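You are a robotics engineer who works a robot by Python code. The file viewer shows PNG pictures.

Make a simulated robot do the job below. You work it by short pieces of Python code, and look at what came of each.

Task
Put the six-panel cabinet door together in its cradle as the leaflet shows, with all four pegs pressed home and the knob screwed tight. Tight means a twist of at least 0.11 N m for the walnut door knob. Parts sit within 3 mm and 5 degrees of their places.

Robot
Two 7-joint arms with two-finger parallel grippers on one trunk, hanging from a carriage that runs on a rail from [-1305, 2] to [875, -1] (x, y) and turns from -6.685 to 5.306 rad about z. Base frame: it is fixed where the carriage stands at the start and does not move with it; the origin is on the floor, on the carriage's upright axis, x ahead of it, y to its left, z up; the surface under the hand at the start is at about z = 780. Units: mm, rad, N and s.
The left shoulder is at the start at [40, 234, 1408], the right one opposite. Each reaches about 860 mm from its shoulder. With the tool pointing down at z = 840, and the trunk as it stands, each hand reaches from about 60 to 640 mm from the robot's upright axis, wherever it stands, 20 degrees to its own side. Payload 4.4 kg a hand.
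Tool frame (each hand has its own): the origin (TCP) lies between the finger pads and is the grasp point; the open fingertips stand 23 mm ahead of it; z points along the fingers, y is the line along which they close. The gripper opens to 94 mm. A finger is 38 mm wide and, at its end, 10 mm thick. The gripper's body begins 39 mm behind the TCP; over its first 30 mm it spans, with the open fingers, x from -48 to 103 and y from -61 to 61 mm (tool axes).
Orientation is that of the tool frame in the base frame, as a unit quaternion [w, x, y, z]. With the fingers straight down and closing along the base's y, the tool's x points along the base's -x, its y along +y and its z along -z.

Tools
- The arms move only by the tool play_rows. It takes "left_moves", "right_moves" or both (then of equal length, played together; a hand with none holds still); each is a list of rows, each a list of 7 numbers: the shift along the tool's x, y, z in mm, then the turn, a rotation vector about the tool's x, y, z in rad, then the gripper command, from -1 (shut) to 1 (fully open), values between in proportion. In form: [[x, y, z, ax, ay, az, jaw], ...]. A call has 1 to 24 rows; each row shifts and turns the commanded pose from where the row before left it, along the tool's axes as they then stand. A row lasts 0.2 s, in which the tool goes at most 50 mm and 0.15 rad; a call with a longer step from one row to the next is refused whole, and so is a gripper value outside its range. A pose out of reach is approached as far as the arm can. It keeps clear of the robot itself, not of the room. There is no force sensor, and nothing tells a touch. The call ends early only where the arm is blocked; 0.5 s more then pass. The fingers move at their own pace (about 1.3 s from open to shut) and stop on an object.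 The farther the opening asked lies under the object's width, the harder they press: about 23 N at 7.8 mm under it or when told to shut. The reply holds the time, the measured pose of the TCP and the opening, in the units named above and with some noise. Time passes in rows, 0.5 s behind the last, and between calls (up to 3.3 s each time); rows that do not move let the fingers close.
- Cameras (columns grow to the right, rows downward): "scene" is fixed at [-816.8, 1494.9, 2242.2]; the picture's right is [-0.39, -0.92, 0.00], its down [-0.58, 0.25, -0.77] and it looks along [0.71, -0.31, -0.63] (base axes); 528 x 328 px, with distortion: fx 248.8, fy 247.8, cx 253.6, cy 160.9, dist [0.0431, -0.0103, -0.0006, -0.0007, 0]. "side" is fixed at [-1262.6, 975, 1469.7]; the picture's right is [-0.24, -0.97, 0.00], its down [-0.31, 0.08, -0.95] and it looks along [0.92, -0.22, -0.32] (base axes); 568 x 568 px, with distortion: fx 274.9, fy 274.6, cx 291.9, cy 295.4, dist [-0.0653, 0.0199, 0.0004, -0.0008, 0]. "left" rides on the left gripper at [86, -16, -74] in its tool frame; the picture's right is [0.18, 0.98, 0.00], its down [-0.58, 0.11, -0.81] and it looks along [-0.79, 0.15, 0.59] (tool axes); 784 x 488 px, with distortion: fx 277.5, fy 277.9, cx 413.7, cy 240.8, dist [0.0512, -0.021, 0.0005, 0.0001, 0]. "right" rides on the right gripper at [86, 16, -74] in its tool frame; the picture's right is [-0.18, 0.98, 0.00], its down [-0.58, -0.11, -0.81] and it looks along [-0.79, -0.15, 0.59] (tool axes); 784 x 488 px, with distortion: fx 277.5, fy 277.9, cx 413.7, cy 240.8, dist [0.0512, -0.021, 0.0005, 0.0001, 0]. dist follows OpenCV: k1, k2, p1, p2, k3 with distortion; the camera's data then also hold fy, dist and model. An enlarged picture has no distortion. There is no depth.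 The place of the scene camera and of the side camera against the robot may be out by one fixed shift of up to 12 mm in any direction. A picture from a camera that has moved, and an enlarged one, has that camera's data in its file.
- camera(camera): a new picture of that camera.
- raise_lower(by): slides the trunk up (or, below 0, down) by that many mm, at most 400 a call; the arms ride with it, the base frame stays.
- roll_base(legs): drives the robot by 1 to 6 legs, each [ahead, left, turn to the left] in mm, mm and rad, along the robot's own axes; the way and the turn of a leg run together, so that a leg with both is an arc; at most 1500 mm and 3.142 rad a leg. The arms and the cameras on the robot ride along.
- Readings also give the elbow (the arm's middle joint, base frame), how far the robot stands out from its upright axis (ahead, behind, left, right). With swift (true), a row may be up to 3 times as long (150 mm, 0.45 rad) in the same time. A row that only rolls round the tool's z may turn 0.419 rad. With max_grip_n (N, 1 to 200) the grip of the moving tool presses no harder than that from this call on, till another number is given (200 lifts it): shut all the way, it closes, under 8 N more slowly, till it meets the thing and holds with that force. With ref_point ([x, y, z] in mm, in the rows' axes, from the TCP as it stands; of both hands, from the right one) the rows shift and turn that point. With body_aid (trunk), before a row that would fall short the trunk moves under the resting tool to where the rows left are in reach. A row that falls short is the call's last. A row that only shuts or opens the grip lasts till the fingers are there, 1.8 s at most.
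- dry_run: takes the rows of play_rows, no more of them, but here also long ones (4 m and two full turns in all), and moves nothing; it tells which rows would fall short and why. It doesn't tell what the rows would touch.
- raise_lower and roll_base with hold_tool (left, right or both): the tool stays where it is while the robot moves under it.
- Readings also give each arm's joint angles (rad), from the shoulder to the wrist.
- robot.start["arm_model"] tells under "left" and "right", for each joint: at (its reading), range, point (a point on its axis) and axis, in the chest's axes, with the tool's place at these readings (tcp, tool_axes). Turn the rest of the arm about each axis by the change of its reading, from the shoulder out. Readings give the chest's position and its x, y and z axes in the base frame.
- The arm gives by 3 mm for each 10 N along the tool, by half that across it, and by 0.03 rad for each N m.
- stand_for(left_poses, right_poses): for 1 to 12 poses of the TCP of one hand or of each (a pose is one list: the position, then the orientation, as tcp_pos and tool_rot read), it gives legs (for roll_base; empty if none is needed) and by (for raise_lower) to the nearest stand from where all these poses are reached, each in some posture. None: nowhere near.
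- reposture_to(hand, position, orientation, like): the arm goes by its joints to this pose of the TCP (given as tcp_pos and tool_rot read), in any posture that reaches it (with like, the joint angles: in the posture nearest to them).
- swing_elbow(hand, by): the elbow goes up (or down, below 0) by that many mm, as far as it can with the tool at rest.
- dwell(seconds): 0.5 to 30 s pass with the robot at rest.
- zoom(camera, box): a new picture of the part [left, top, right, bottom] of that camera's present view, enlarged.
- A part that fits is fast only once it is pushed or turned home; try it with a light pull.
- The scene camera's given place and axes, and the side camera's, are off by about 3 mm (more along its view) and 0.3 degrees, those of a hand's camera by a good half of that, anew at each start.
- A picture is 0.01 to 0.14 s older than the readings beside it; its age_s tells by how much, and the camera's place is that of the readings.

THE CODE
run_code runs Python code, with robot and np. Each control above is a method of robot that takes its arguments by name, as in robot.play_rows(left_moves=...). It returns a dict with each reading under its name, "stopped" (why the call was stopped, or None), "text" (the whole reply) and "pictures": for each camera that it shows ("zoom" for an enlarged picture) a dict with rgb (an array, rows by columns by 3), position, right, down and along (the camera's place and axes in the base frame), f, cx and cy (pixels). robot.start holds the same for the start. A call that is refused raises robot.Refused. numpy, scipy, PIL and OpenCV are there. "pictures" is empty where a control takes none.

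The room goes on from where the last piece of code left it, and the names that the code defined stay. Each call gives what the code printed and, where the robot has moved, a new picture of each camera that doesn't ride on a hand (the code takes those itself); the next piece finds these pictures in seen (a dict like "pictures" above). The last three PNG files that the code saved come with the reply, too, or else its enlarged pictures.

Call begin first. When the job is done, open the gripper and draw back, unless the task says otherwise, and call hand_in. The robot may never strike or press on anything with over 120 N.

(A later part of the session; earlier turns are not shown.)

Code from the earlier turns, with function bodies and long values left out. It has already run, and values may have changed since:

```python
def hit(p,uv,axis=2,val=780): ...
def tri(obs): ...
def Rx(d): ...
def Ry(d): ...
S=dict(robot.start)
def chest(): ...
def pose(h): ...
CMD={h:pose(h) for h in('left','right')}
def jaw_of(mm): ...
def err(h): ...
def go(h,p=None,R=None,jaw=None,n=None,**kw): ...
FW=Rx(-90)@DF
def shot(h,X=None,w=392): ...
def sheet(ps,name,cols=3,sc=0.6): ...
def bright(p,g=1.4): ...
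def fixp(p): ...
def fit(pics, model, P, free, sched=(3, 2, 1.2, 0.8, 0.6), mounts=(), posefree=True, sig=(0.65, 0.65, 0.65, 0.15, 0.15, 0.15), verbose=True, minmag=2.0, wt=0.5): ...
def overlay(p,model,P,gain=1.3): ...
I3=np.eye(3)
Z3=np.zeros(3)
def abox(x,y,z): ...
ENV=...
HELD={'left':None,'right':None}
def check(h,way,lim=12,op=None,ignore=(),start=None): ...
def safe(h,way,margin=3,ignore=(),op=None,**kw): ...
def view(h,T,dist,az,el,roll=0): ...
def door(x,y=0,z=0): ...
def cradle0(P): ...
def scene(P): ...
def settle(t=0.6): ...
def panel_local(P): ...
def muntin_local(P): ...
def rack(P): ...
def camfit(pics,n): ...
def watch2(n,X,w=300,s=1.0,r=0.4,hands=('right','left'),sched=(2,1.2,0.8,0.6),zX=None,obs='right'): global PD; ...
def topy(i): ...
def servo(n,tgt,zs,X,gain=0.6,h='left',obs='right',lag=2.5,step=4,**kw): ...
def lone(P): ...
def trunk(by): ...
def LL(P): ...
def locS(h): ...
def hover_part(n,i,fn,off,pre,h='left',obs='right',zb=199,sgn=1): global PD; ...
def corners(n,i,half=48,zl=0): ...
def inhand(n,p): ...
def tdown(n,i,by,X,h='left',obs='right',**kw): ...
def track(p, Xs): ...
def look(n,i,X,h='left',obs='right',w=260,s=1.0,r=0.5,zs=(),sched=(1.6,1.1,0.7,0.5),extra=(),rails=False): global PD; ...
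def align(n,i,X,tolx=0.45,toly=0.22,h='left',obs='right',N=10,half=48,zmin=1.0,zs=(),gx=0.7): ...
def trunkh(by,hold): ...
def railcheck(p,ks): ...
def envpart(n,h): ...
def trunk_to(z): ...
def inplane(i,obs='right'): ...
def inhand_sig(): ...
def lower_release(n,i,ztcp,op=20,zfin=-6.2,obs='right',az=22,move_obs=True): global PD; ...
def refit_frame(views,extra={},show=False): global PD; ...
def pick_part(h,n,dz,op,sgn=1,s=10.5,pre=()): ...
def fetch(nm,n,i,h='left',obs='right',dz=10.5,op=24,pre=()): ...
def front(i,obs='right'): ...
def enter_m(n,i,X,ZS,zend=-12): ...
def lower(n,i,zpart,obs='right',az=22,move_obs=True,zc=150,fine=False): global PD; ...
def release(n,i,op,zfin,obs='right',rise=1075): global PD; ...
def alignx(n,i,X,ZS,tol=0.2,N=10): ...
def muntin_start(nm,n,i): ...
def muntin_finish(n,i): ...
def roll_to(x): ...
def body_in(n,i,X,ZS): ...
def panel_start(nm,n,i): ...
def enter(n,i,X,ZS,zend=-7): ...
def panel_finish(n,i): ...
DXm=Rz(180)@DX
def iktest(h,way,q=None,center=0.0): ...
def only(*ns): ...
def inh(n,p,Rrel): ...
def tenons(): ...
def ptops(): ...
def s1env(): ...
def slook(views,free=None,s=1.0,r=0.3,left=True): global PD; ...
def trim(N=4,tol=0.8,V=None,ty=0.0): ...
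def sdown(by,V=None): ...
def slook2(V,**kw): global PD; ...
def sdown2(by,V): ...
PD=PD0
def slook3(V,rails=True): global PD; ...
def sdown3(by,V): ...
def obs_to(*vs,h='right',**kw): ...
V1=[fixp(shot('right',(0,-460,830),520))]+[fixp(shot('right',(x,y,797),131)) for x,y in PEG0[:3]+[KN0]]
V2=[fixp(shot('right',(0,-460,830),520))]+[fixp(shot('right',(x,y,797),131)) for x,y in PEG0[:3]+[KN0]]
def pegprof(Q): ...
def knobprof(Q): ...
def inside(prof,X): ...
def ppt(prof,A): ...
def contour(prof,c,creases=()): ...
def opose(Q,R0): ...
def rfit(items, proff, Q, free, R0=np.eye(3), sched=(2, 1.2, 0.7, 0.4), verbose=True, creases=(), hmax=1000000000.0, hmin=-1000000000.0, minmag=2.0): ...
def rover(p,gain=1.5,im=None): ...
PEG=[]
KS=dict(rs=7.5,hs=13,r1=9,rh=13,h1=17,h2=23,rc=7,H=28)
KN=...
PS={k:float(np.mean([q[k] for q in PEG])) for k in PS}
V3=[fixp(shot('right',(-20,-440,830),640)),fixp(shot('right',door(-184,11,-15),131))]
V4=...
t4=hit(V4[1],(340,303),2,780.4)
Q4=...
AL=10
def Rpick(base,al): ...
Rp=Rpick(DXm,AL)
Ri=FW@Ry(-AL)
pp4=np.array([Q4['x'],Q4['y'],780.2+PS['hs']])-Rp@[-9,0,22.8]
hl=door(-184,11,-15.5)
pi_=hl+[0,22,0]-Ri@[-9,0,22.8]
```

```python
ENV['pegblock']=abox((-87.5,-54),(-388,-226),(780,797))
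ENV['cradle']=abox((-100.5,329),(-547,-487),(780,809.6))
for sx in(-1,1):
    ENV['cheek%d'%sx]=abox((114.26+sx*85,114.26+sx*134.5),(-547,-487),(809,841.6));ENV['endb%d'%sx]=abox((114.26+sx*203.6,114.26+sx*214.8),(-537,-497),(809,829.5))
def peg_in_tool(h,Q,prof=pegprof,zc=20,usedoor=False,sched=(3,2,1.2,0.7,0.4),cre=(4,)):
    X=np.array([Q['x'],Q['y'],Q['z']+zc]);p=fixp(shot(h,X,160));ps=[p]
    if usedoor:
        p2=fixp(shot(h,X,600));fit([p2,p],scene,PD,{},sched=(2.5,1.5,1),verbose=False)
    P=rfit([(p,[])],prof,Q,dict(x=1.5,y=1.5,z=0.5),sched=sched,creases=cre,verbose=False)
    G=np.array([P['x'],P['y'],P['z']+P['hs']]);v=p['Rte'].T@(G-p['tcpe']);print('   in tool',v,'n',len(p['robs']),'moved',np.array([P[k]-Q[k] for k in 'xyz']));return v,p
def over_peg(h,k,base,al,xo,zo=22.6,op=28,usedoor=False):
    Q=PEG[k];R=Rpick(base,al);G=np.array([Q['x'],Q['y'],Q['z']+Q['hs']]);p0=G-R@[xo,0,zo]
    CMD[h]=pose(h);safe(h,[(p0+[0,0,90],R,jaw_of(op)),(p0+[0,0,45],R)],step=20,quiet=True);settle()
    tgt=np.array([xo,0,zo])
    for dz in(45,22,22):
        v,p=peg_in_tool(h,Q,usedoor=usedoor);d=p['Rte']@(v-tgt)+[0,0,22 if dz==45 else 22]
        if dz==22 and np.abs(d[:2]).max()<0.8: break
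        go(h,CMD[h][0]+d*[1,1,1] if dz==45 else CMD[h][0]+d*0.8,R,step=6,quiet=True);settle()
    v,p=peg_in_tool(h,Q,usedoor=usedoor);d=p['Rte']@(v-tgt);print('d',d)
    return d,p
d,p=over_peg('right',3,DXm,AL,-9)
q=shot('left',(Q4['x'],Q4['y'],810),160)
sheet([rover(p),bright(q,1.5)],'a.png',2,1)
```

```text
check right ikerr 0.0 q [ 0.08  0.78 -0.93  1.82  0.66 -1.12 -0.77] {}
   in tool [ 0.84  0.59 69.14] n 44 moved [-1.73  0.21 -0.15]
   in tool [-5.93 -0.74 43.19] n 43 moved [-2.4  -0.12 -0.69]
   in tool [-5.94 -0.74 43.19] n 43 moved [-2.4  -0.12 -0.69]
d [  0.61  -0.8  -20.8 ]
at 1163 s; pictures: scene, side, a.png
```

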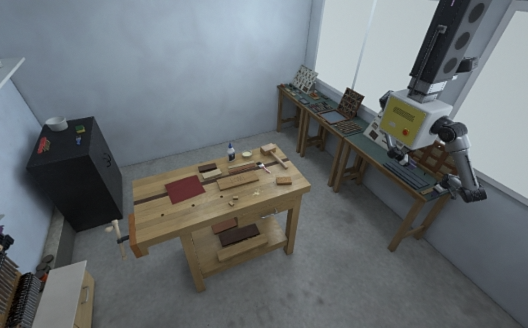

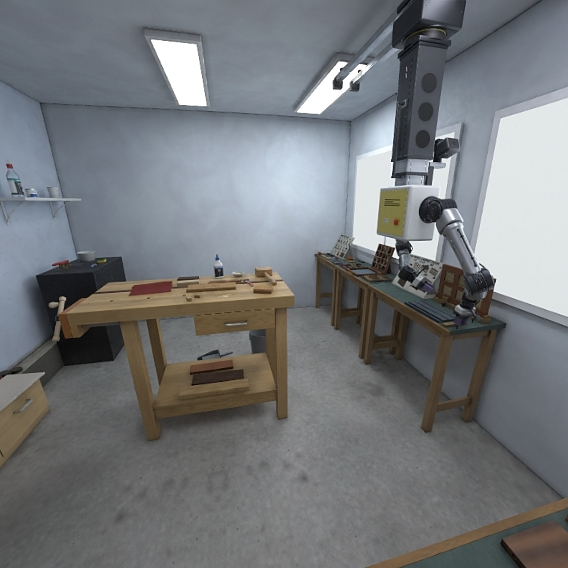

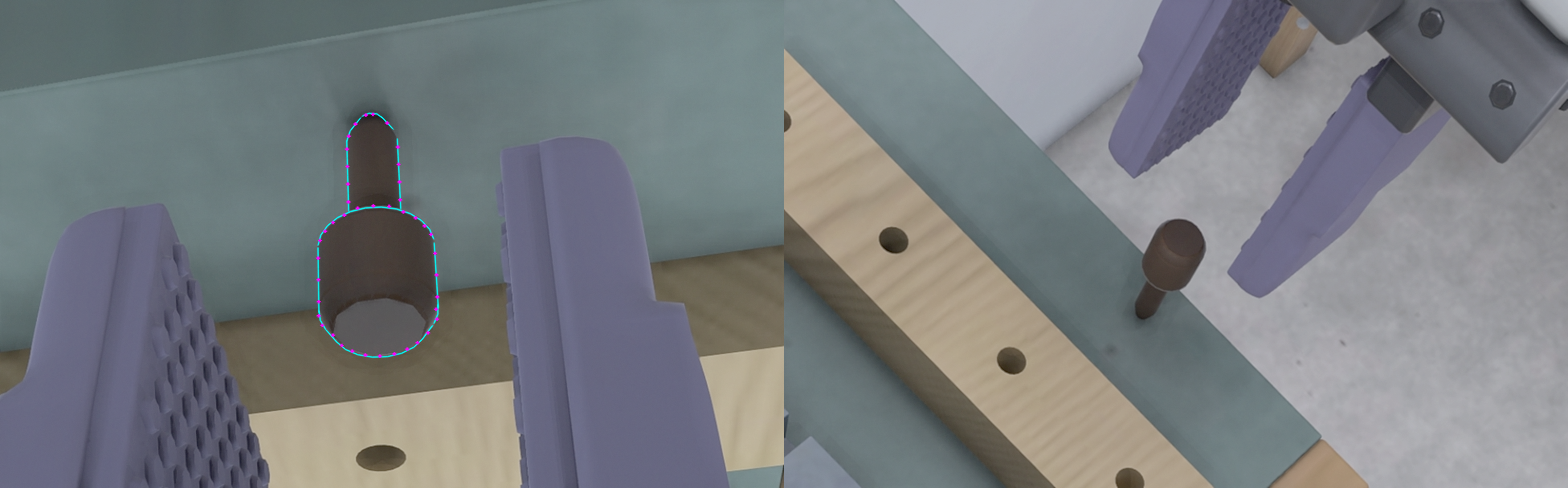

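```python
def down_on_peg(h,k,d,xo,zo=22.6,usedoor=False):
    Q=PEG[k];tgt=np.array([xo,0,zo])
    trunk(d[2]);settle()
    for it in range(5):
        v,p=peg_in_tool(h,Q,usedoor=usedoor);e=v-tgt
        if abs(e[1])<0.5 and abs(e[2])<1.0 and abs(e[0])<1.8: break
        e[0]*=abs(e[0])>1.2;e[2]*=abs(e[2])>0.7;e[1]*=abs(e[1])>0.3
        go(h,CMD[h][0]+0.7*p['Rte']@e,n=2,quiet=True);settle(0.5)
    return v,p
v,p=down_on_peg('right',3,d,-9)
q=shot('left',(Q4['x'],Q4['y'],805),160)
if abs(v[1])<0.8:
    go('right',jaw=jaw_of(16),n=3,quiet=True);settle(0.5)
    go('right',jaw=-1,n=3,max_grip_n=200);settle()
p2=fixp(shot('right',(Q4['x'],Q4['y'],800),160));q2=shot('left',(Q4['x'],Q4['y'],805),160)
sheet([rover(p),bright(q,1.5),bright(p2,1.5),bright(q2,1.5)],'a.png',2,1)
```

```text
in tool [-9.94 -0.71 23.33] n 45 moved [-2.39  0.34 -0.81]
   in tool [-10.24   0.29  23.28] n 45 moved [-2.07  0.36 -0.92]
right at [-131.8 -280.1  818.3] err [-2.04 -0.48  1.  ] [-0.13 -0.1   0.22] open 11.6 q [ 0.1   0.76 -0.97  1.73  0.67 -1.05 -0.8 ] t 1168.4
at 1169 s; pictures: scene, side, a.png
```

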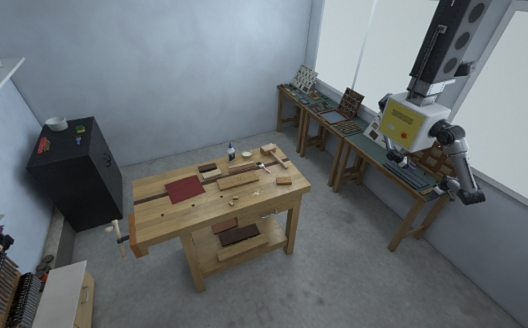

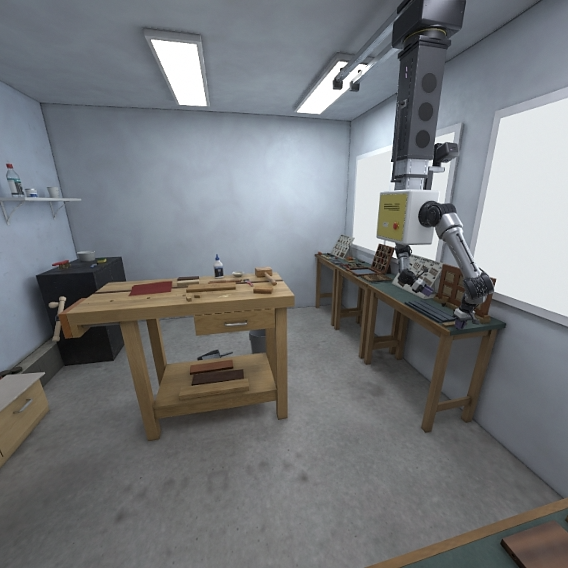

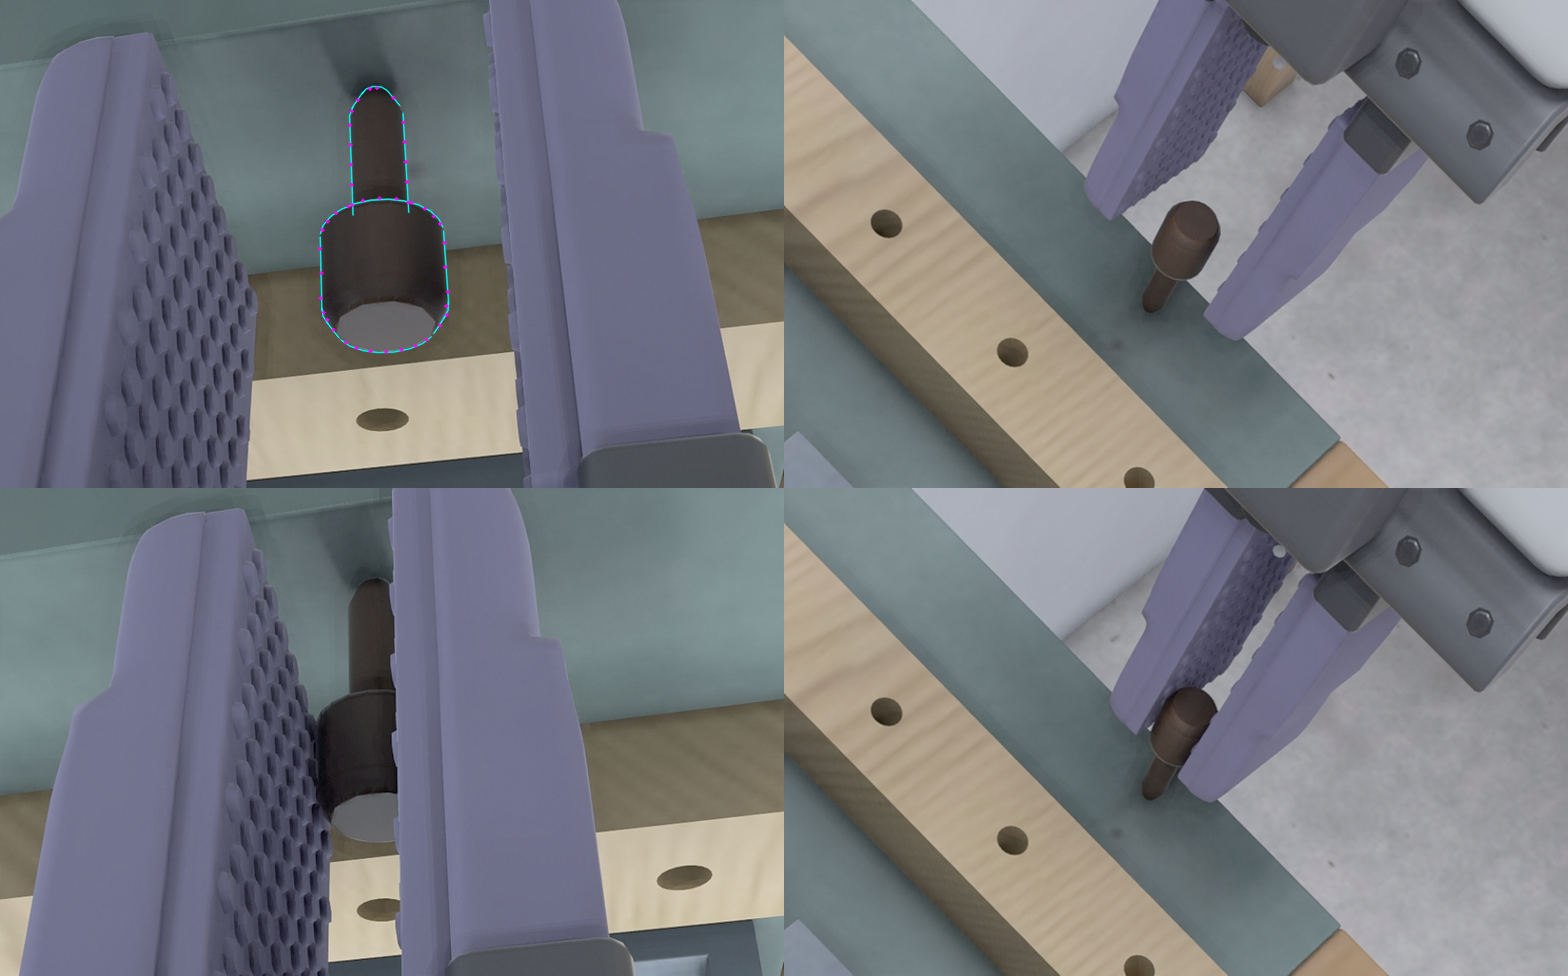

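```python
ENV.pop('peg3')
trunk(25);settle()
POFF=np.array([-10.2,0,23.3]);PDIR=Ry(AL)@[0,0,1.]
def held_peg(h,off,dr): HELD[h]=np.array([off+dr*t+3*np.array([np.cos(a),np.sin(a),0]) for t in(0,6,12,18.2) for a in np.arange(0,6.28,0.8)])
held_peg('right',POFF,PDIR)
HOLE={'LR':door(-183.95,10.8,-15.5),'LL':door(183.95,10.8,-15.5)}
def ins_pose(H,gap,R,off): return H+[0,18.2+gap,0]-R@off
CMD['right']=pose('right')
p1=ins_pose(HOLE['LR'],14,Ri,POFF)
safe('right',[(CMD['right'][0]+[0,0,90],Rp),(p1+[0,40,80],Ri),(p1+[0,10,25],Ri),(p1,Ri)],step=20,quiet=True);settle()
for az,el,ds in((-62,28,300),(-55,32,300)): check('left',[view('left',HOLE['LR'],ds,az,el)])
```

```text
check right ikerr 0.0 q [ 0.43  0.43 -1.58  1.14 -1.16 -1.11 -0.81] {}
check left ikerr 0.0 q [ 0.83  0.26 -2.26  1.09 -1.7  -0.98 -0.24] {}
check left ikerr 0.0 q [ 0.81  0.31 -2.17  1.29 -1.47 -0.9  -0.54] {}
at 1178 s; pictures: scene, side
```

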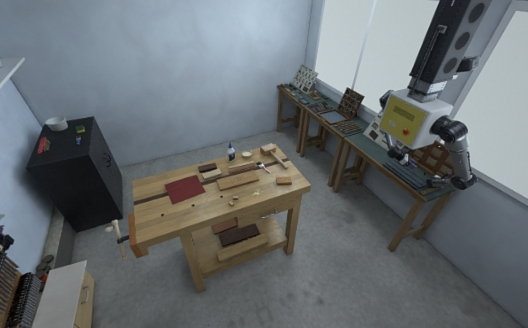

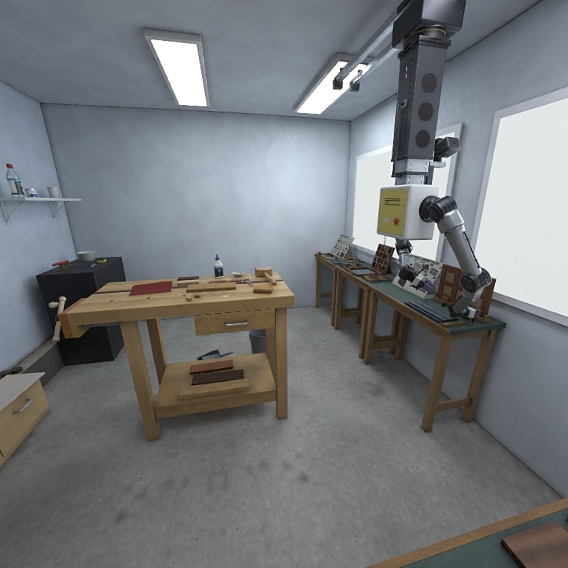

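```python
obs_to(view('left',HOLE['LR'],300,-62,28),h='left')
def two(h,o,H,wo=420,wh=420):
    X=H+[0,10,0];a=[fixp(shot(h,X,wh)),fixp(shot(h,X,131))];b=[fixp(shot(o,X,wo)),fixp(shot(o,X,131))]
    return a,b
a,b=two('right','left',HOLE['LR'])
fit(a+b,scene,PD,{},sched=(2.5,1.5,1))
sheet([overlay(x,scene,PD,1.5) for x in a+b],'a.png',2,1)
```

```text
check left ikerr 0.0 q [ 0.83  0.26 -2.26  1.09 -1.7  -0.98 -0.24] {}
n [169, 115, 394, 192] med mm [0.18, 0.13, 0.18, 0.21]
{}
at 1181 s; pictures: scene, side, a.png
```

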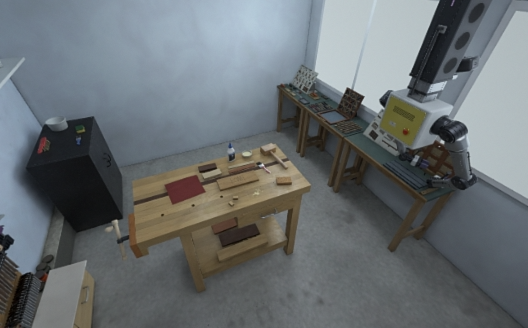

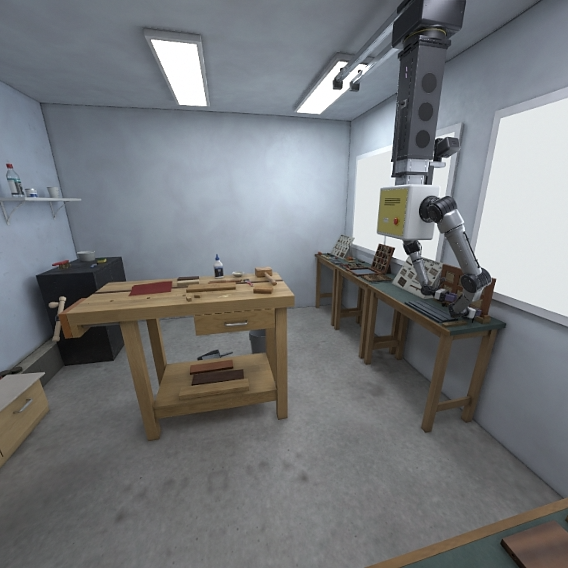

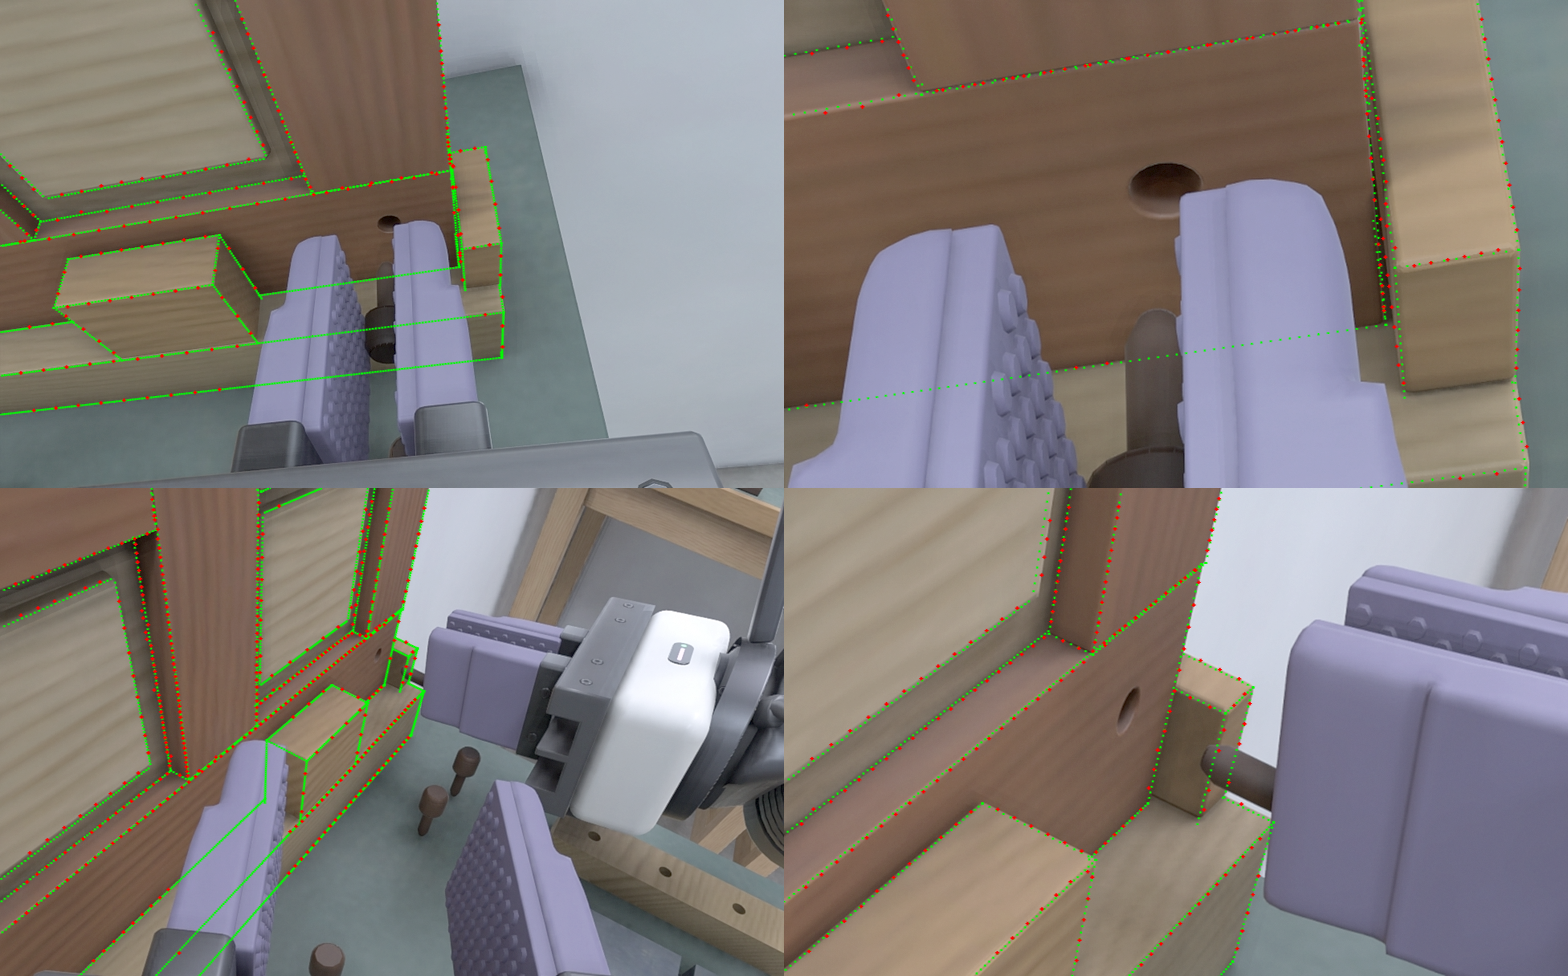

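```python
def discprof(Q): return np.array([(0,0),(Q['r'],0),(Q['r'],0.005),(0,0.005)],float)
def fithole(pics,H,r=3.5,fr=None):
    Q=rfit([(p,[]) for p in pics],discprof,dict(r=r,x=H[0],y=H[1],z=H[2],a=0,b=0,c=0),fr or dict(x=1,y=0.3,z=1,r=0.3),R0=Rx(90),creases=(1,),sched=(1.5,1,0.6,0.4),minmag=1.2)
    return np.array([Q['x'],Q['y'],Q['z']]),Q['r']
RY=Rx(-90)
def fitpeg(h,pics,own,off,dr,B=(),sa=1.5,sp=0.8,verbose=True):
    # prior from the holding hand's pose
    ax=own['Rte']@dr;tip=own['tcpe']+own['Rte']@off+ax*PS['hs'];w=np.degrees(np.cross([0,-1.,0],ax))
    Q=dict(PS,x=tip[0],y=tip[1],z=tip[2],a=w[0],b=0,c=w[2])
    Q=rfit([(p,list(B)) for p in pics],pegprof,Q,dict(x=sp,y=sp,z=sp,a=sa,c=sa/2),R0=RY,creases=(4,),sched=(1.5,1,0.6,0.4),minmag=1.2,verbose=verbose)
    R,t=opose(Q,RY);off2=own['Rte'].T@(t+R@[0,0,PS['hs']]-own['tcpe']);dr2=own['Rte'].T@(-R[:,2])
    return Q,off2,dr2
Hc,rh_=fithole([a[1],b[1]],HOLE['LR']);print(Hc-HOLE['LR'])
ims=[rover(a[1]),rover(b[1])]
a.append(fixp(shot('right',HOLE['LR']+[0,28,0],131)));a[2]['d']=a[1]['d'].copy();fixp(a[2])
Qp,off2,dr2=fitpeg('right',[a[2],b[1]],a[1],POFF,PDIR)
print('tip-hole',np.array([Qp[k] for k in 'xyz'])-Hc,'off',off2,'dir',np.degrees(np.arcsin(dr2[:2])))
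sheet([ims[0],rover(b[1],im=ims[1]),rover(a[2])],'a.png',2,1)
```

```text
n [15, 13] med 0.04 {'x': '-69.44±0.10', 'y': '-506.15±0.08', 'z': '834.01±0.17', 'r': '3.50±0.09'}
[ 0.23 -0.2  -0.1 ]
n [19, 9] med 0.03 {'x': '-67.89±0.11', 'y': '-491.78±0.13', 'z': '833.55±0.11', 'a': '0.52±0.60', 'c': '-0.19±0.51'}
tip-hole [ 1.56 14.37 -0.46] off [-10.14  -0.12  23.3 ] dir [9.93 0.3 ]
at 1181 s; pictures: a.png
```

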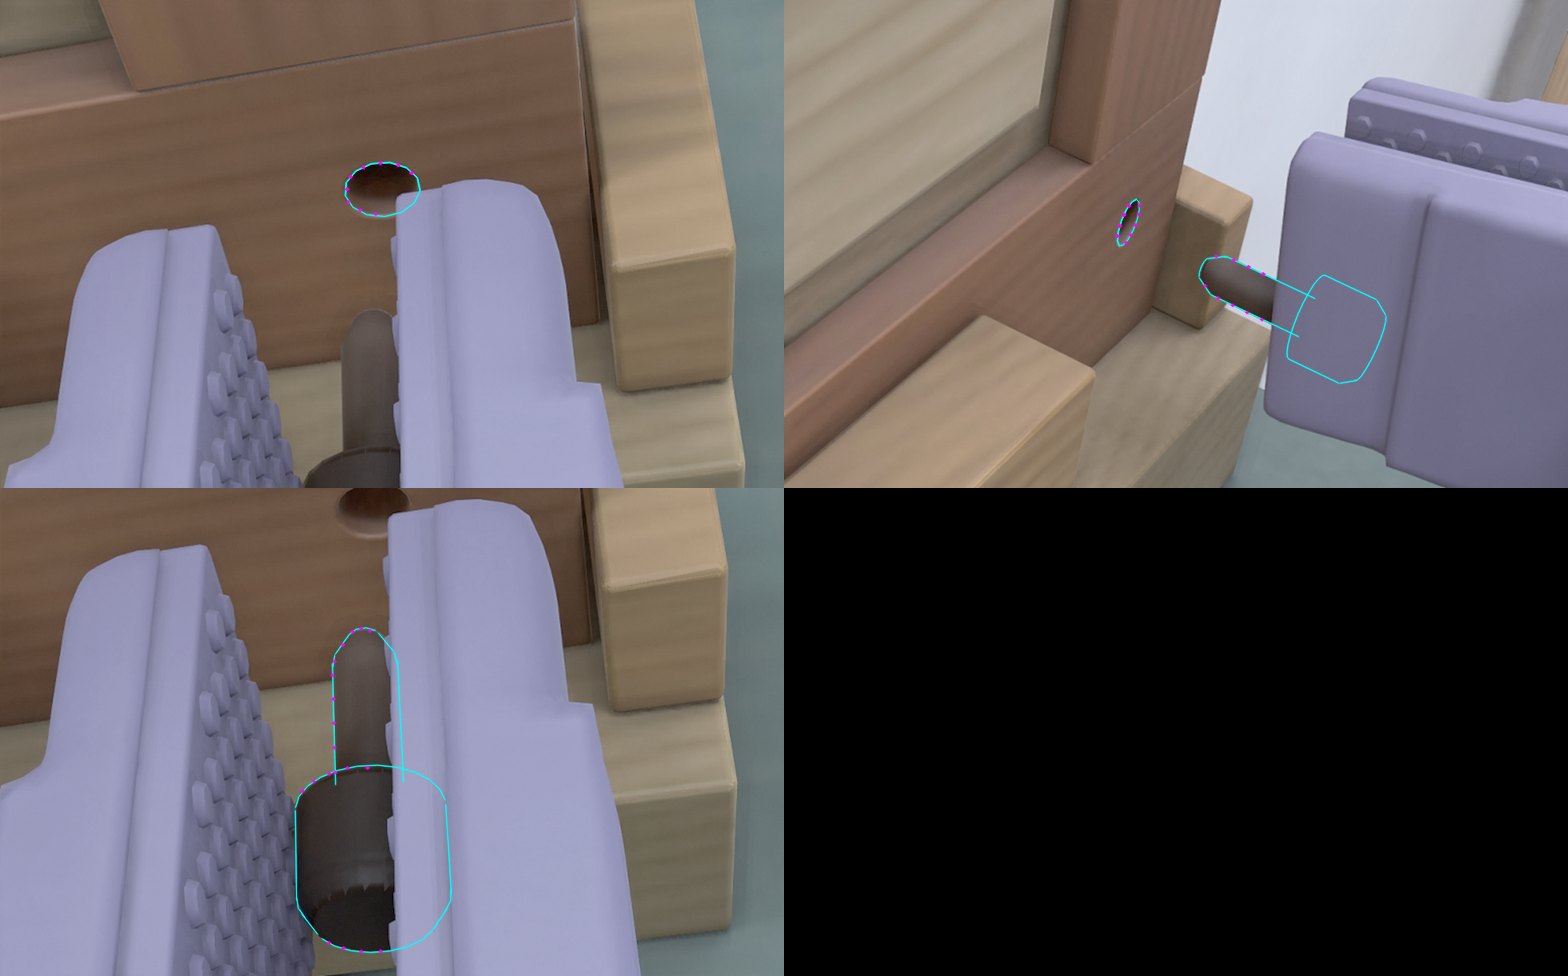

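```python
HOLE['LR']=Hc;POFF,PDIR=off2,dr2
def faceB(H): return [(I3,Z3,(H[0]-30,H[1]-22,H[2]-30),(H[0]+30,H[1]+0.35,H[2]+30))]
def peglook(h,o,H,off,dr,model=None):
    X=H+[0,10,0];a=[fixp(shot(h,X,420)),fixp(shot(h,pose(h)[0]+pose(h)[1]@(off+dr*10),131))];b=[fixp(shot(o,X,420)),fixp(shot(o,X,131))] if o else []
    fit(a+b,scene,PD,{},sched=(2.5,1.5,1),verbose=False)
    Q,off2,dr2=fitpeg(h,[a[1]]+b[1:],a[1],off,dr,B=faceB(H),verbose=False);e=np.array([Q[k] for k in 'xyz'])-H
    R,t=opose(Q,RY);ax=-R[:,2];ef=e+ax*(-e[1]/ax[1]) if e[1]<0 else e
    print('tip',e,'mouth',ef[[0,2]],'tilt %.1f %.1f'%(Q['a'],Q['c']),'off',off2,'dir',np.degrees(np.arcsin(dr2[:2])),'n',[0 if p['robs'] is None else len(p['robs']) for p in [a[1]]+b[1:]],'cmd-hand',CMD[h][0]-a[1]['tcpe'])
    return e,ef,Q,a,b
def pegservo(h,o,H,off,dr,gap=2.5,tol=0.55,N=8):
    for it in range(N):
        e,ef,Q,a,b=peglook(h,o,H,off,dr)
        if np.hypot(e[0],e[2])<tol and abs(e[1]-gap)<1.3: break
        d=-(e-[0,gap,0]);d*=0.7 if abs(d[1])<3 else np.array([0.9,0.9,0.9]);d[1]*=abs(d[1])>0.6
        go(h,CMD[h][0]+d,step=4,n=None if np.linalg.norm(d)>8 else 2,quiet=True);settle(0.5)
    return e,ef,Q,a,b
e,ef,Qp,a,b=pegservo('right','left',HOLE['LR'],POFF,PDIR)
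sheet([rover(a[1]),rover(b[1])],'a.png',2,1)
```

```text
tip [ 1.58 14.35 -0.38] mouth [ 1.58 -0.38] tilt 0.2 -0.4 off [-10.17  -0.17  23.23] dir [10.29  0.58] n [16, 9] cmd-hand [-1.72 -0.01  0.29]
tip [-1.6   3.96 -1.51] mouth [-1.6  -1.51] tilt 0.5 -0.3 off [-10.01  -0.04  23.18] dir [9.91 0.44] n [15, 7] cmd-hand [-0.07 -0.28  1.86]
tip [0.33 3.46 0.37] mouth [0.33 0.37] tilt 0.6 -0.2 off [-9.89  0.02 22.86] dir [9.89 0.37] n [15, 7] cmd-hand [-0.86 -0.49  1.17]
at 1184 s; pictures: scene, side, a.png
```

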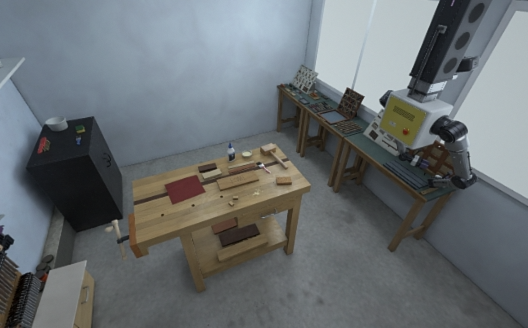

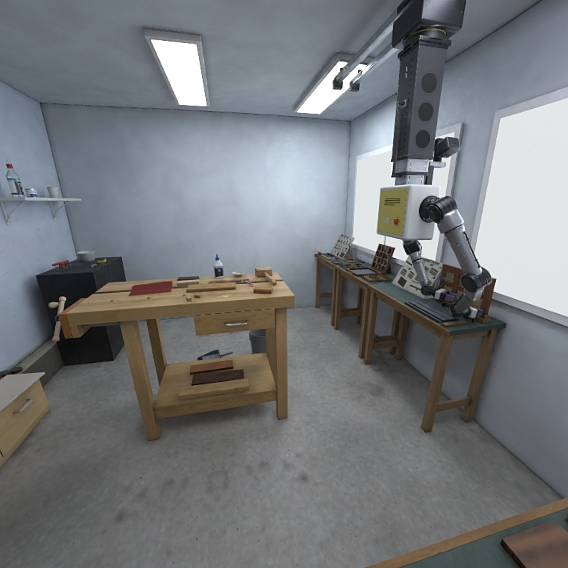

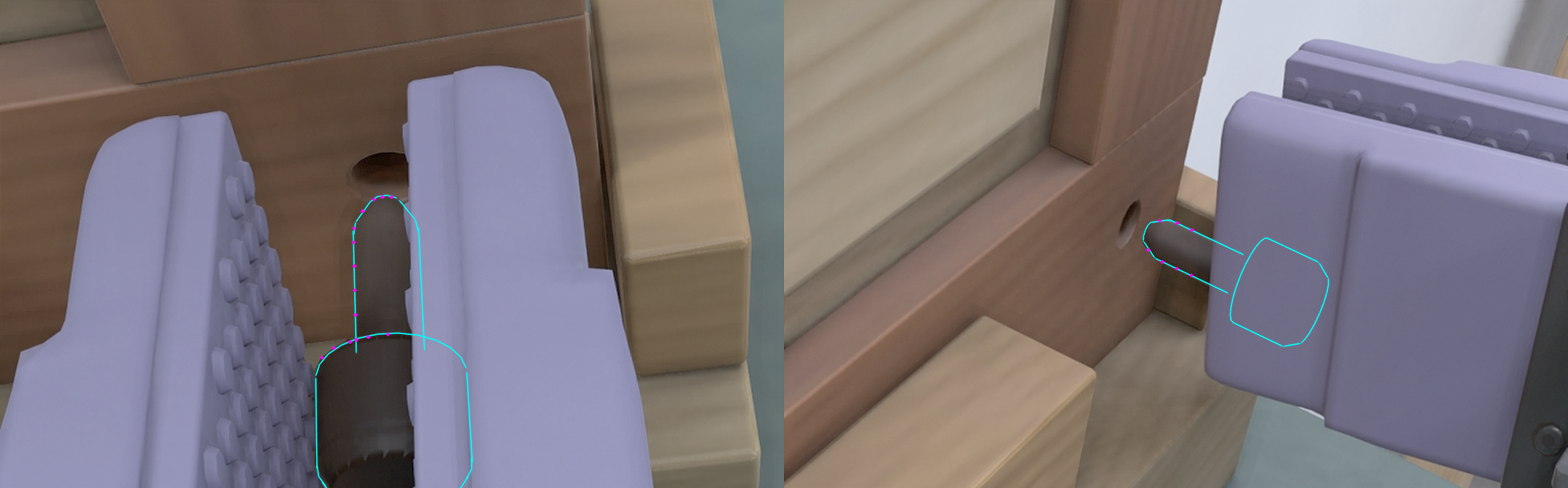

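```python
def pegfeed(h,o,H,off,dr,e,ef,depth=11.5,stp=3.0,maxlag=2.2):
    lag=0
    while e[1]>-depth+0.7:
        s=min(stp,e[1]+depth);c=-0.5*np.array([ef[0]*(abs(ef[0])>0.4),0,ef[2]*(abs(ef[2])>0.4)])
        go(h,CMD[h][0]+[0,-s,0]+c,n=2,quiet=True);settle(0.5);y0=e[1]
        e,ef,Q,a,b=peglook(h,o,H,off,dr);lag+=e[1]-y0+s
        if lag>maxlag: print('LAG',lag);break
    return e,ef,Q,a,b
e,ef,Qp,a,b=pegfeed('right','left',HOLE['LR'],POFF,PDIR,e,ef)
sheet([rover(a[1]),rover(b[1]),overlay(b[0],scene,PD)],'a.png',2,1)
```

```text
tip [ 0.28 -0.27  0.27] mouth [0.28 0.27] tilt -0.0 -0.1 off [-10.04  -0.02  23.08] dir [10.48  0.24] n [12, 7] cmd-hand [-0.73  0.04  1.29]
tip [-0.38 -3.55  0.94] mouth [-0.37  0.96] tilt 0.3 -0.2 off [-9.9  -0.07 22.9 ] dir [10.18  0.33] n [9, 3] cmd-hand [-0.05  0.48  0.67]
tip [ 0.01 -5.16  0.18] mouth [0.02 0.2 ] tilt 0.2 -0.1 off [-10.04  -0.13  22.99] dir [10.19  0.24] n [9, 3] cmd-hand [-0.4  -0.99  0.83]
tip [-0.07 -6.01 -0.02] mouth [-0.07  0.04] tilt 0.5 -0.1 off [-10.03  -0.06  22.93] dir [10.12  0.27] n [8, 1] cmd-hand [-0.33 -3.02  0.88]
LAG 2.533975347467617
at 1188 s; pictures: scene, side, a.png
```

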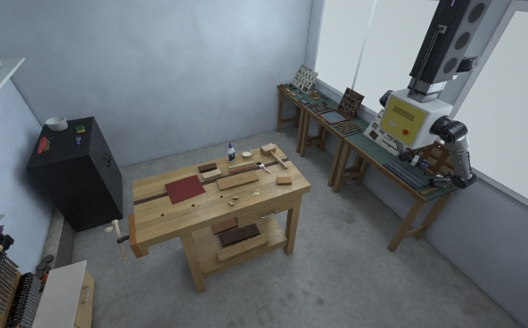

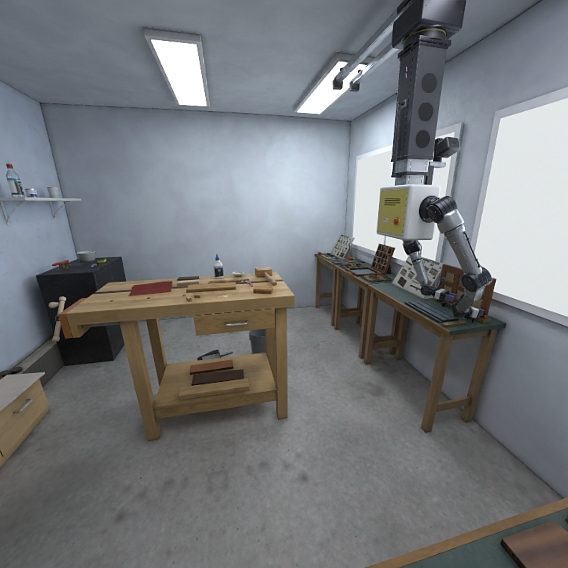

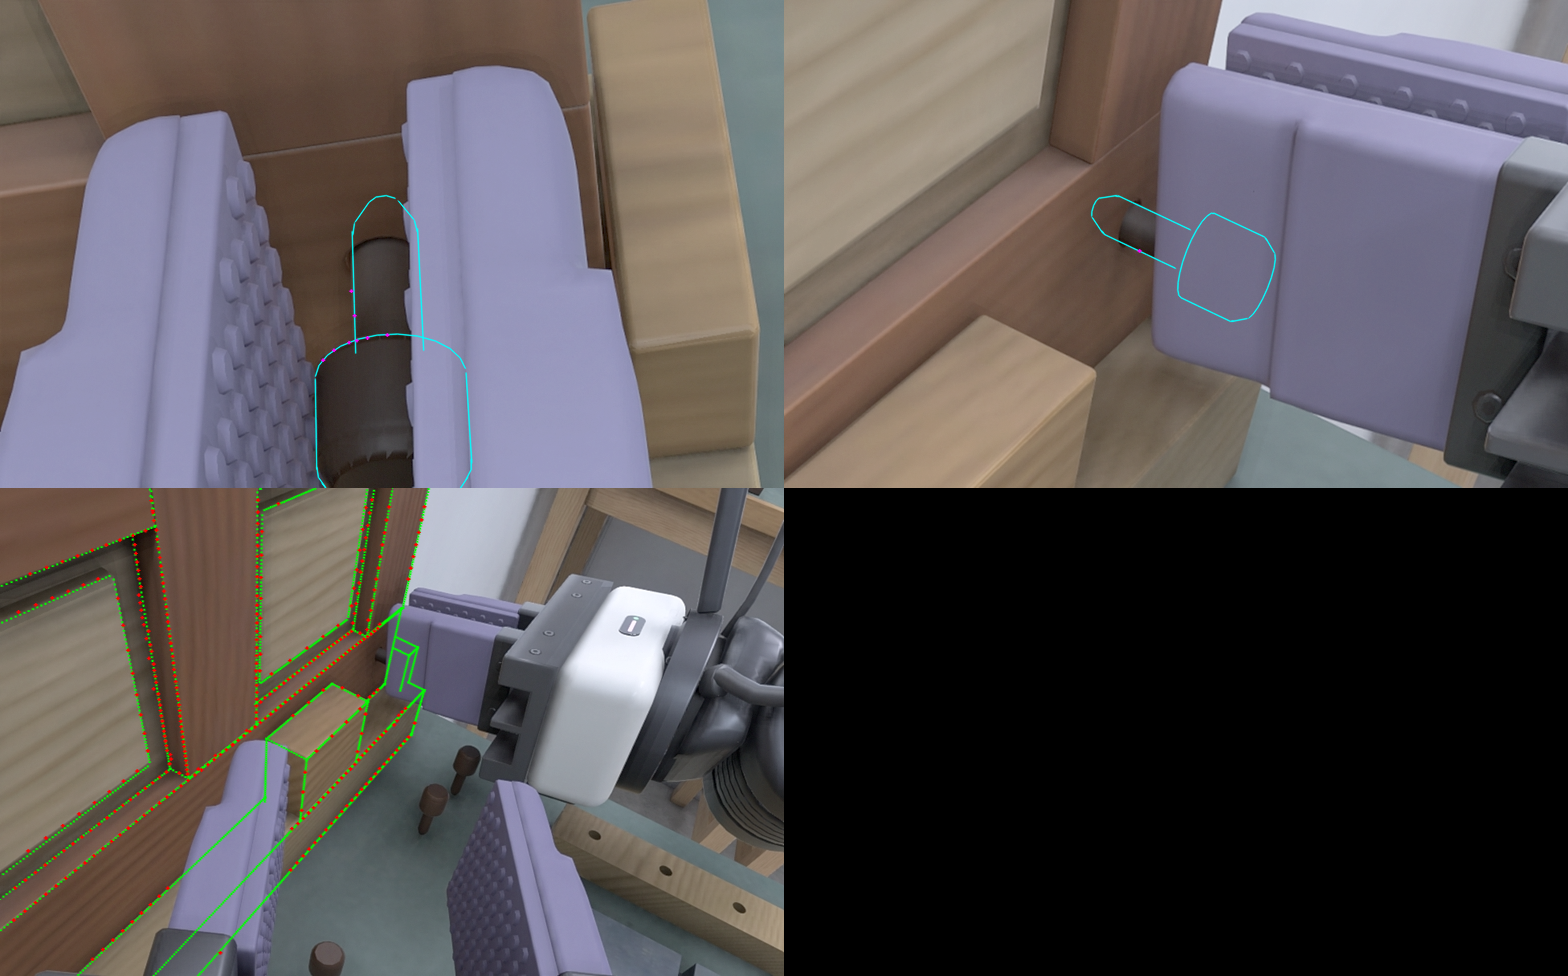

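```python
print('left cam d',b[0]['d'],b[0]['tcpe'],'right d',a[0]['d'],pose('right')[0],CMD['right'][0])
Q=fit(a+b,scene,PD,{'s0.y':1,'s0.c':0.3,'r3.y':1,'r3.a':0.5,'r3.z':0.5,'r2.y':1},sched=(1.5,1,0.6))
ref0=b[1]['rgb'].copy()
go('right',CMD['right'][0]+[0,-2,0],n=3,quiet=True);settle(0.5)
e,ef,Qp,a,b=peglook('right','left',HOLE['LR'],POFF,PDIR)
print('left cam d',b[0]['d'],b[0]['tcpe'],pose('right')[0],err('right'))
sheet([rover(a[1]),rover(b[1]),np.clip(128+3*(b[1]['rgb'].astype(int)-ref0),0,255).astype(np.uint8)],'a.png',2,1)
```

```text
left cam d [ 0.5  -0.23  0.66  0.03  0.16 -0.05] [ 106.73 -425.87  885.28] right d [ 0.48 -0.68 -0.35  0.04 -0.07  0.05] [ -70.4 -473.5  847.9] [ -69.98 -476.25  849.12]
n [164, 98, 373, 146] med mm [0.13, 0.09, 0.08, 0.07]
{'s0.y': '0.19±0.14', 's0.c': '0.09±0.07', 'r3.y': '-0.49±0.12', 'r3.a': '0.38±0.22', 'r3.z': '-0.10±0.17', 'r2.y': '-0.38±0.10'}
tip [ 0.23 -8.76 -0.35] mouth [ 0.28 -0.29] tilt 0.4 -0.3 off [-10.48  -0.4   23.05] dir [10.28  0.45] n [7, 0] cmd-hand [-0.41 -2.3   0.79]
left cam d [ 0.49 -0.24  0.62  0.04  0.17 -0.05] [ 106.52 -425.87  885.25] [ -69.6 -475.5  848.4] (array([ 0.38,  2.75, -0.72]), array([0.49, 0.15, 0.3 ]))
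at 1190 s; pictures: scene, side, a.png
```

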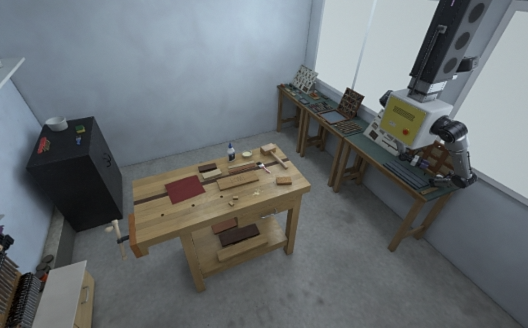

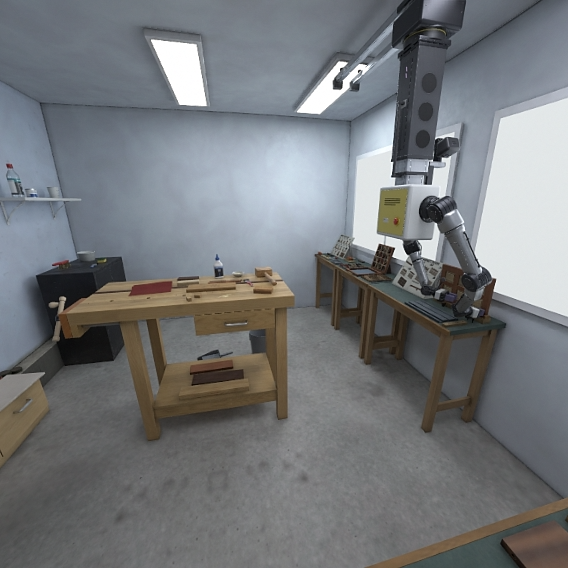

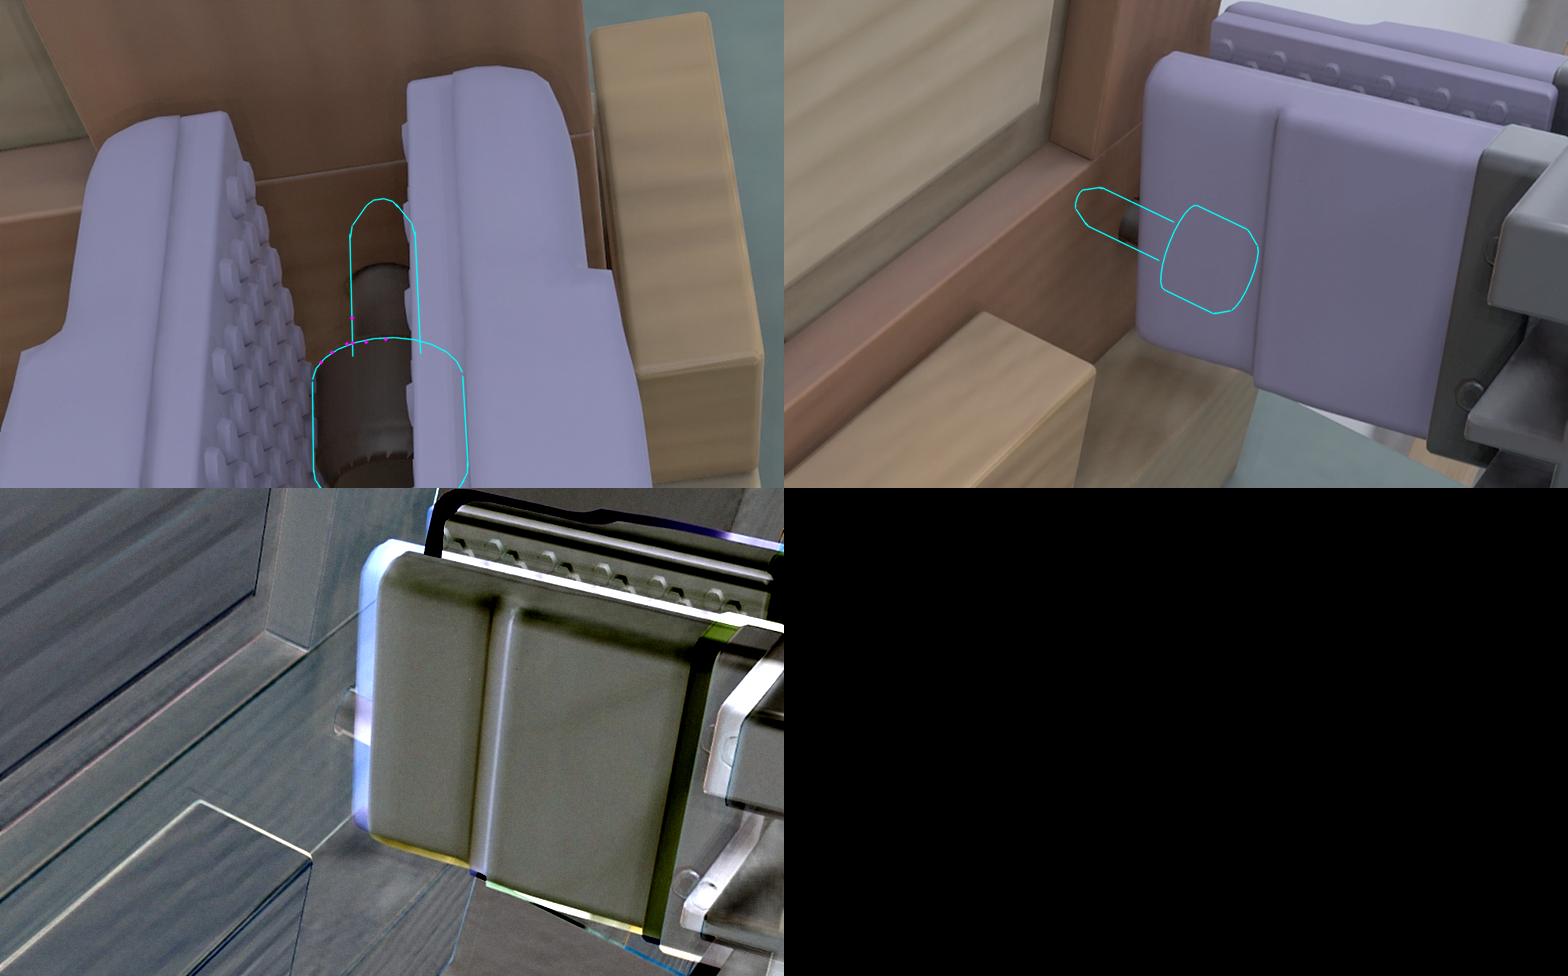

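```python
e,ef,Qp,a,b=pegfeed('right','left',HOLE['LR'],POFF,PDIR,e,ef,depth=12.2,stp=1.8,maxlag=3)
print('left cam d',b[0]['d'])
sheet([rover(a[1]),rover(b[1])],'a.png',2,1)
```

```text
tip [ -0.12 -11.42  -0.46] mouth [-0.09 -0.39] tilt 0.4 -0.1 off [-10.33  -0.04  23.2 ] dir [10.13  0.34] n [6, 0] cmd-hand [-0.34 -1.66  1.08]
tip [  0.24 -11.45  -0.61] mouth [ 0.3  -0.53] tilt 0.4 -0.3 off [-10.52  -0.43  23.01] dir [10.32  0.42] n [6, 0] cmd-hand [-0.39 -2.13  0.97]
tip [  0.15 -11.62  -0.55] mouth [ 0.17 -0.42] tilt 0.6 -0.1 off [-10.35  -0.28  23.13] dir [10.11  0.24] n [6, 0] cmd-hand [-0.38 -2.85  1.24]
left cam d [ 0.45 -0.28  0.65  0.03  0.17 -0.05]
at 1193 s; pictures: scene, side, a.png
```

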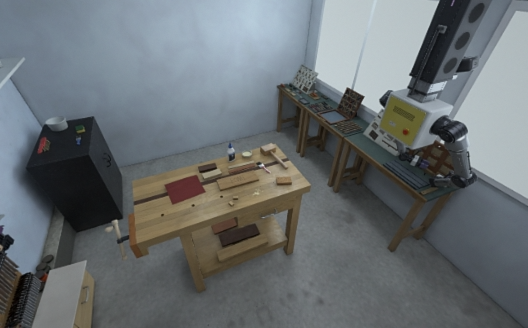

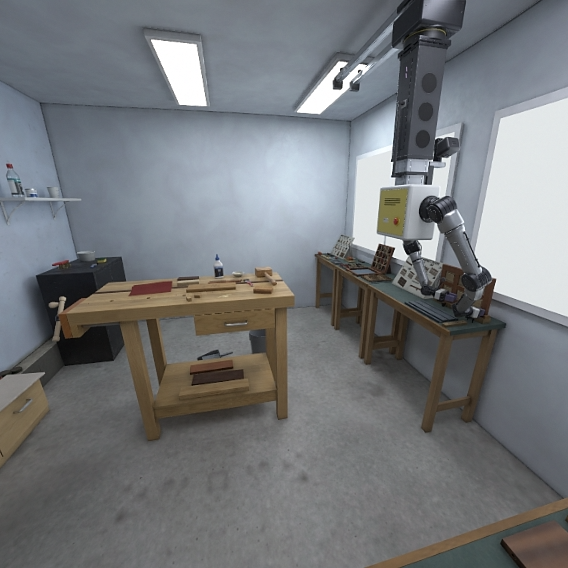

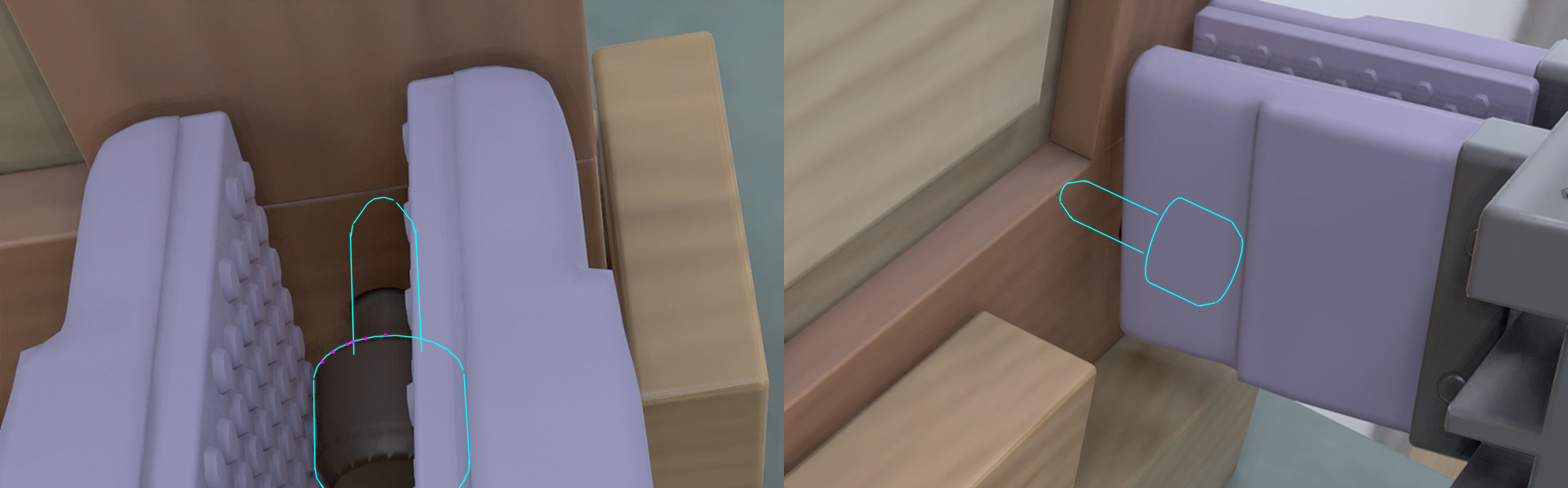

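```python
go('right',CMD['right'][0]+[0,2.8,0],n=2,quiet=True)
go('right',jaw=jaw_of(18),n=3,quiet=True);settle();HELD['right']=None
go('right',CMD['right'][0]+[0,22,0],step=4,quiet=True);settle()
def pegstate(cams,H,depth,B=None,sp=1.0):
    ps=[];zs=[]
    for c in cams:
        ps.append(fixp(shot(c,H+[0,10,0],420)));zs.append(fixp(shot(c,H+[0,12,0],131)))
    fit(ps+zs,scene,PD,{},sched=(2.5,1.5,1),verbose=False)
    Q=dict(PS,x=H[0],y=H[1]-depth,z=H[2],a=0,b=0,c=0)
    Q=rfit([(p,faceB(H)) for p in zs],pegprof,Q,dict(x=0.4,y=sp,z=0.4,a=3,c=3),R0=RY,creases=(4,5,6),sched=(2,1.5,1,0.6,0.4),minmag=1.2,verbose=False)
    R,t=opose(Q,RY);top=t+R@[0,0,PS['H']];und=t+R@[0,0,PS['hs']]
    print('head gap %.2f'%(und[1]-H[1]),'top',top-H,'tilt %.1f %.1f'%(Q['a'],Q['c']),'n',[0 if p['robs'] is None else len(p['robs']) for p in zs]);return Q,top,zs
Qp,top,zs=pegstate(('right','left'),HOLE['LR'],11.6)
sheet([rover(x) for x in zs],'a.png',2,1)
```

```text
head gap 6.45 top [ 0.13 17.46 -0.31] tilt -0.7 -0.2 n [51, 36]
at 1198 s; pictures: scene, side, a.png
```

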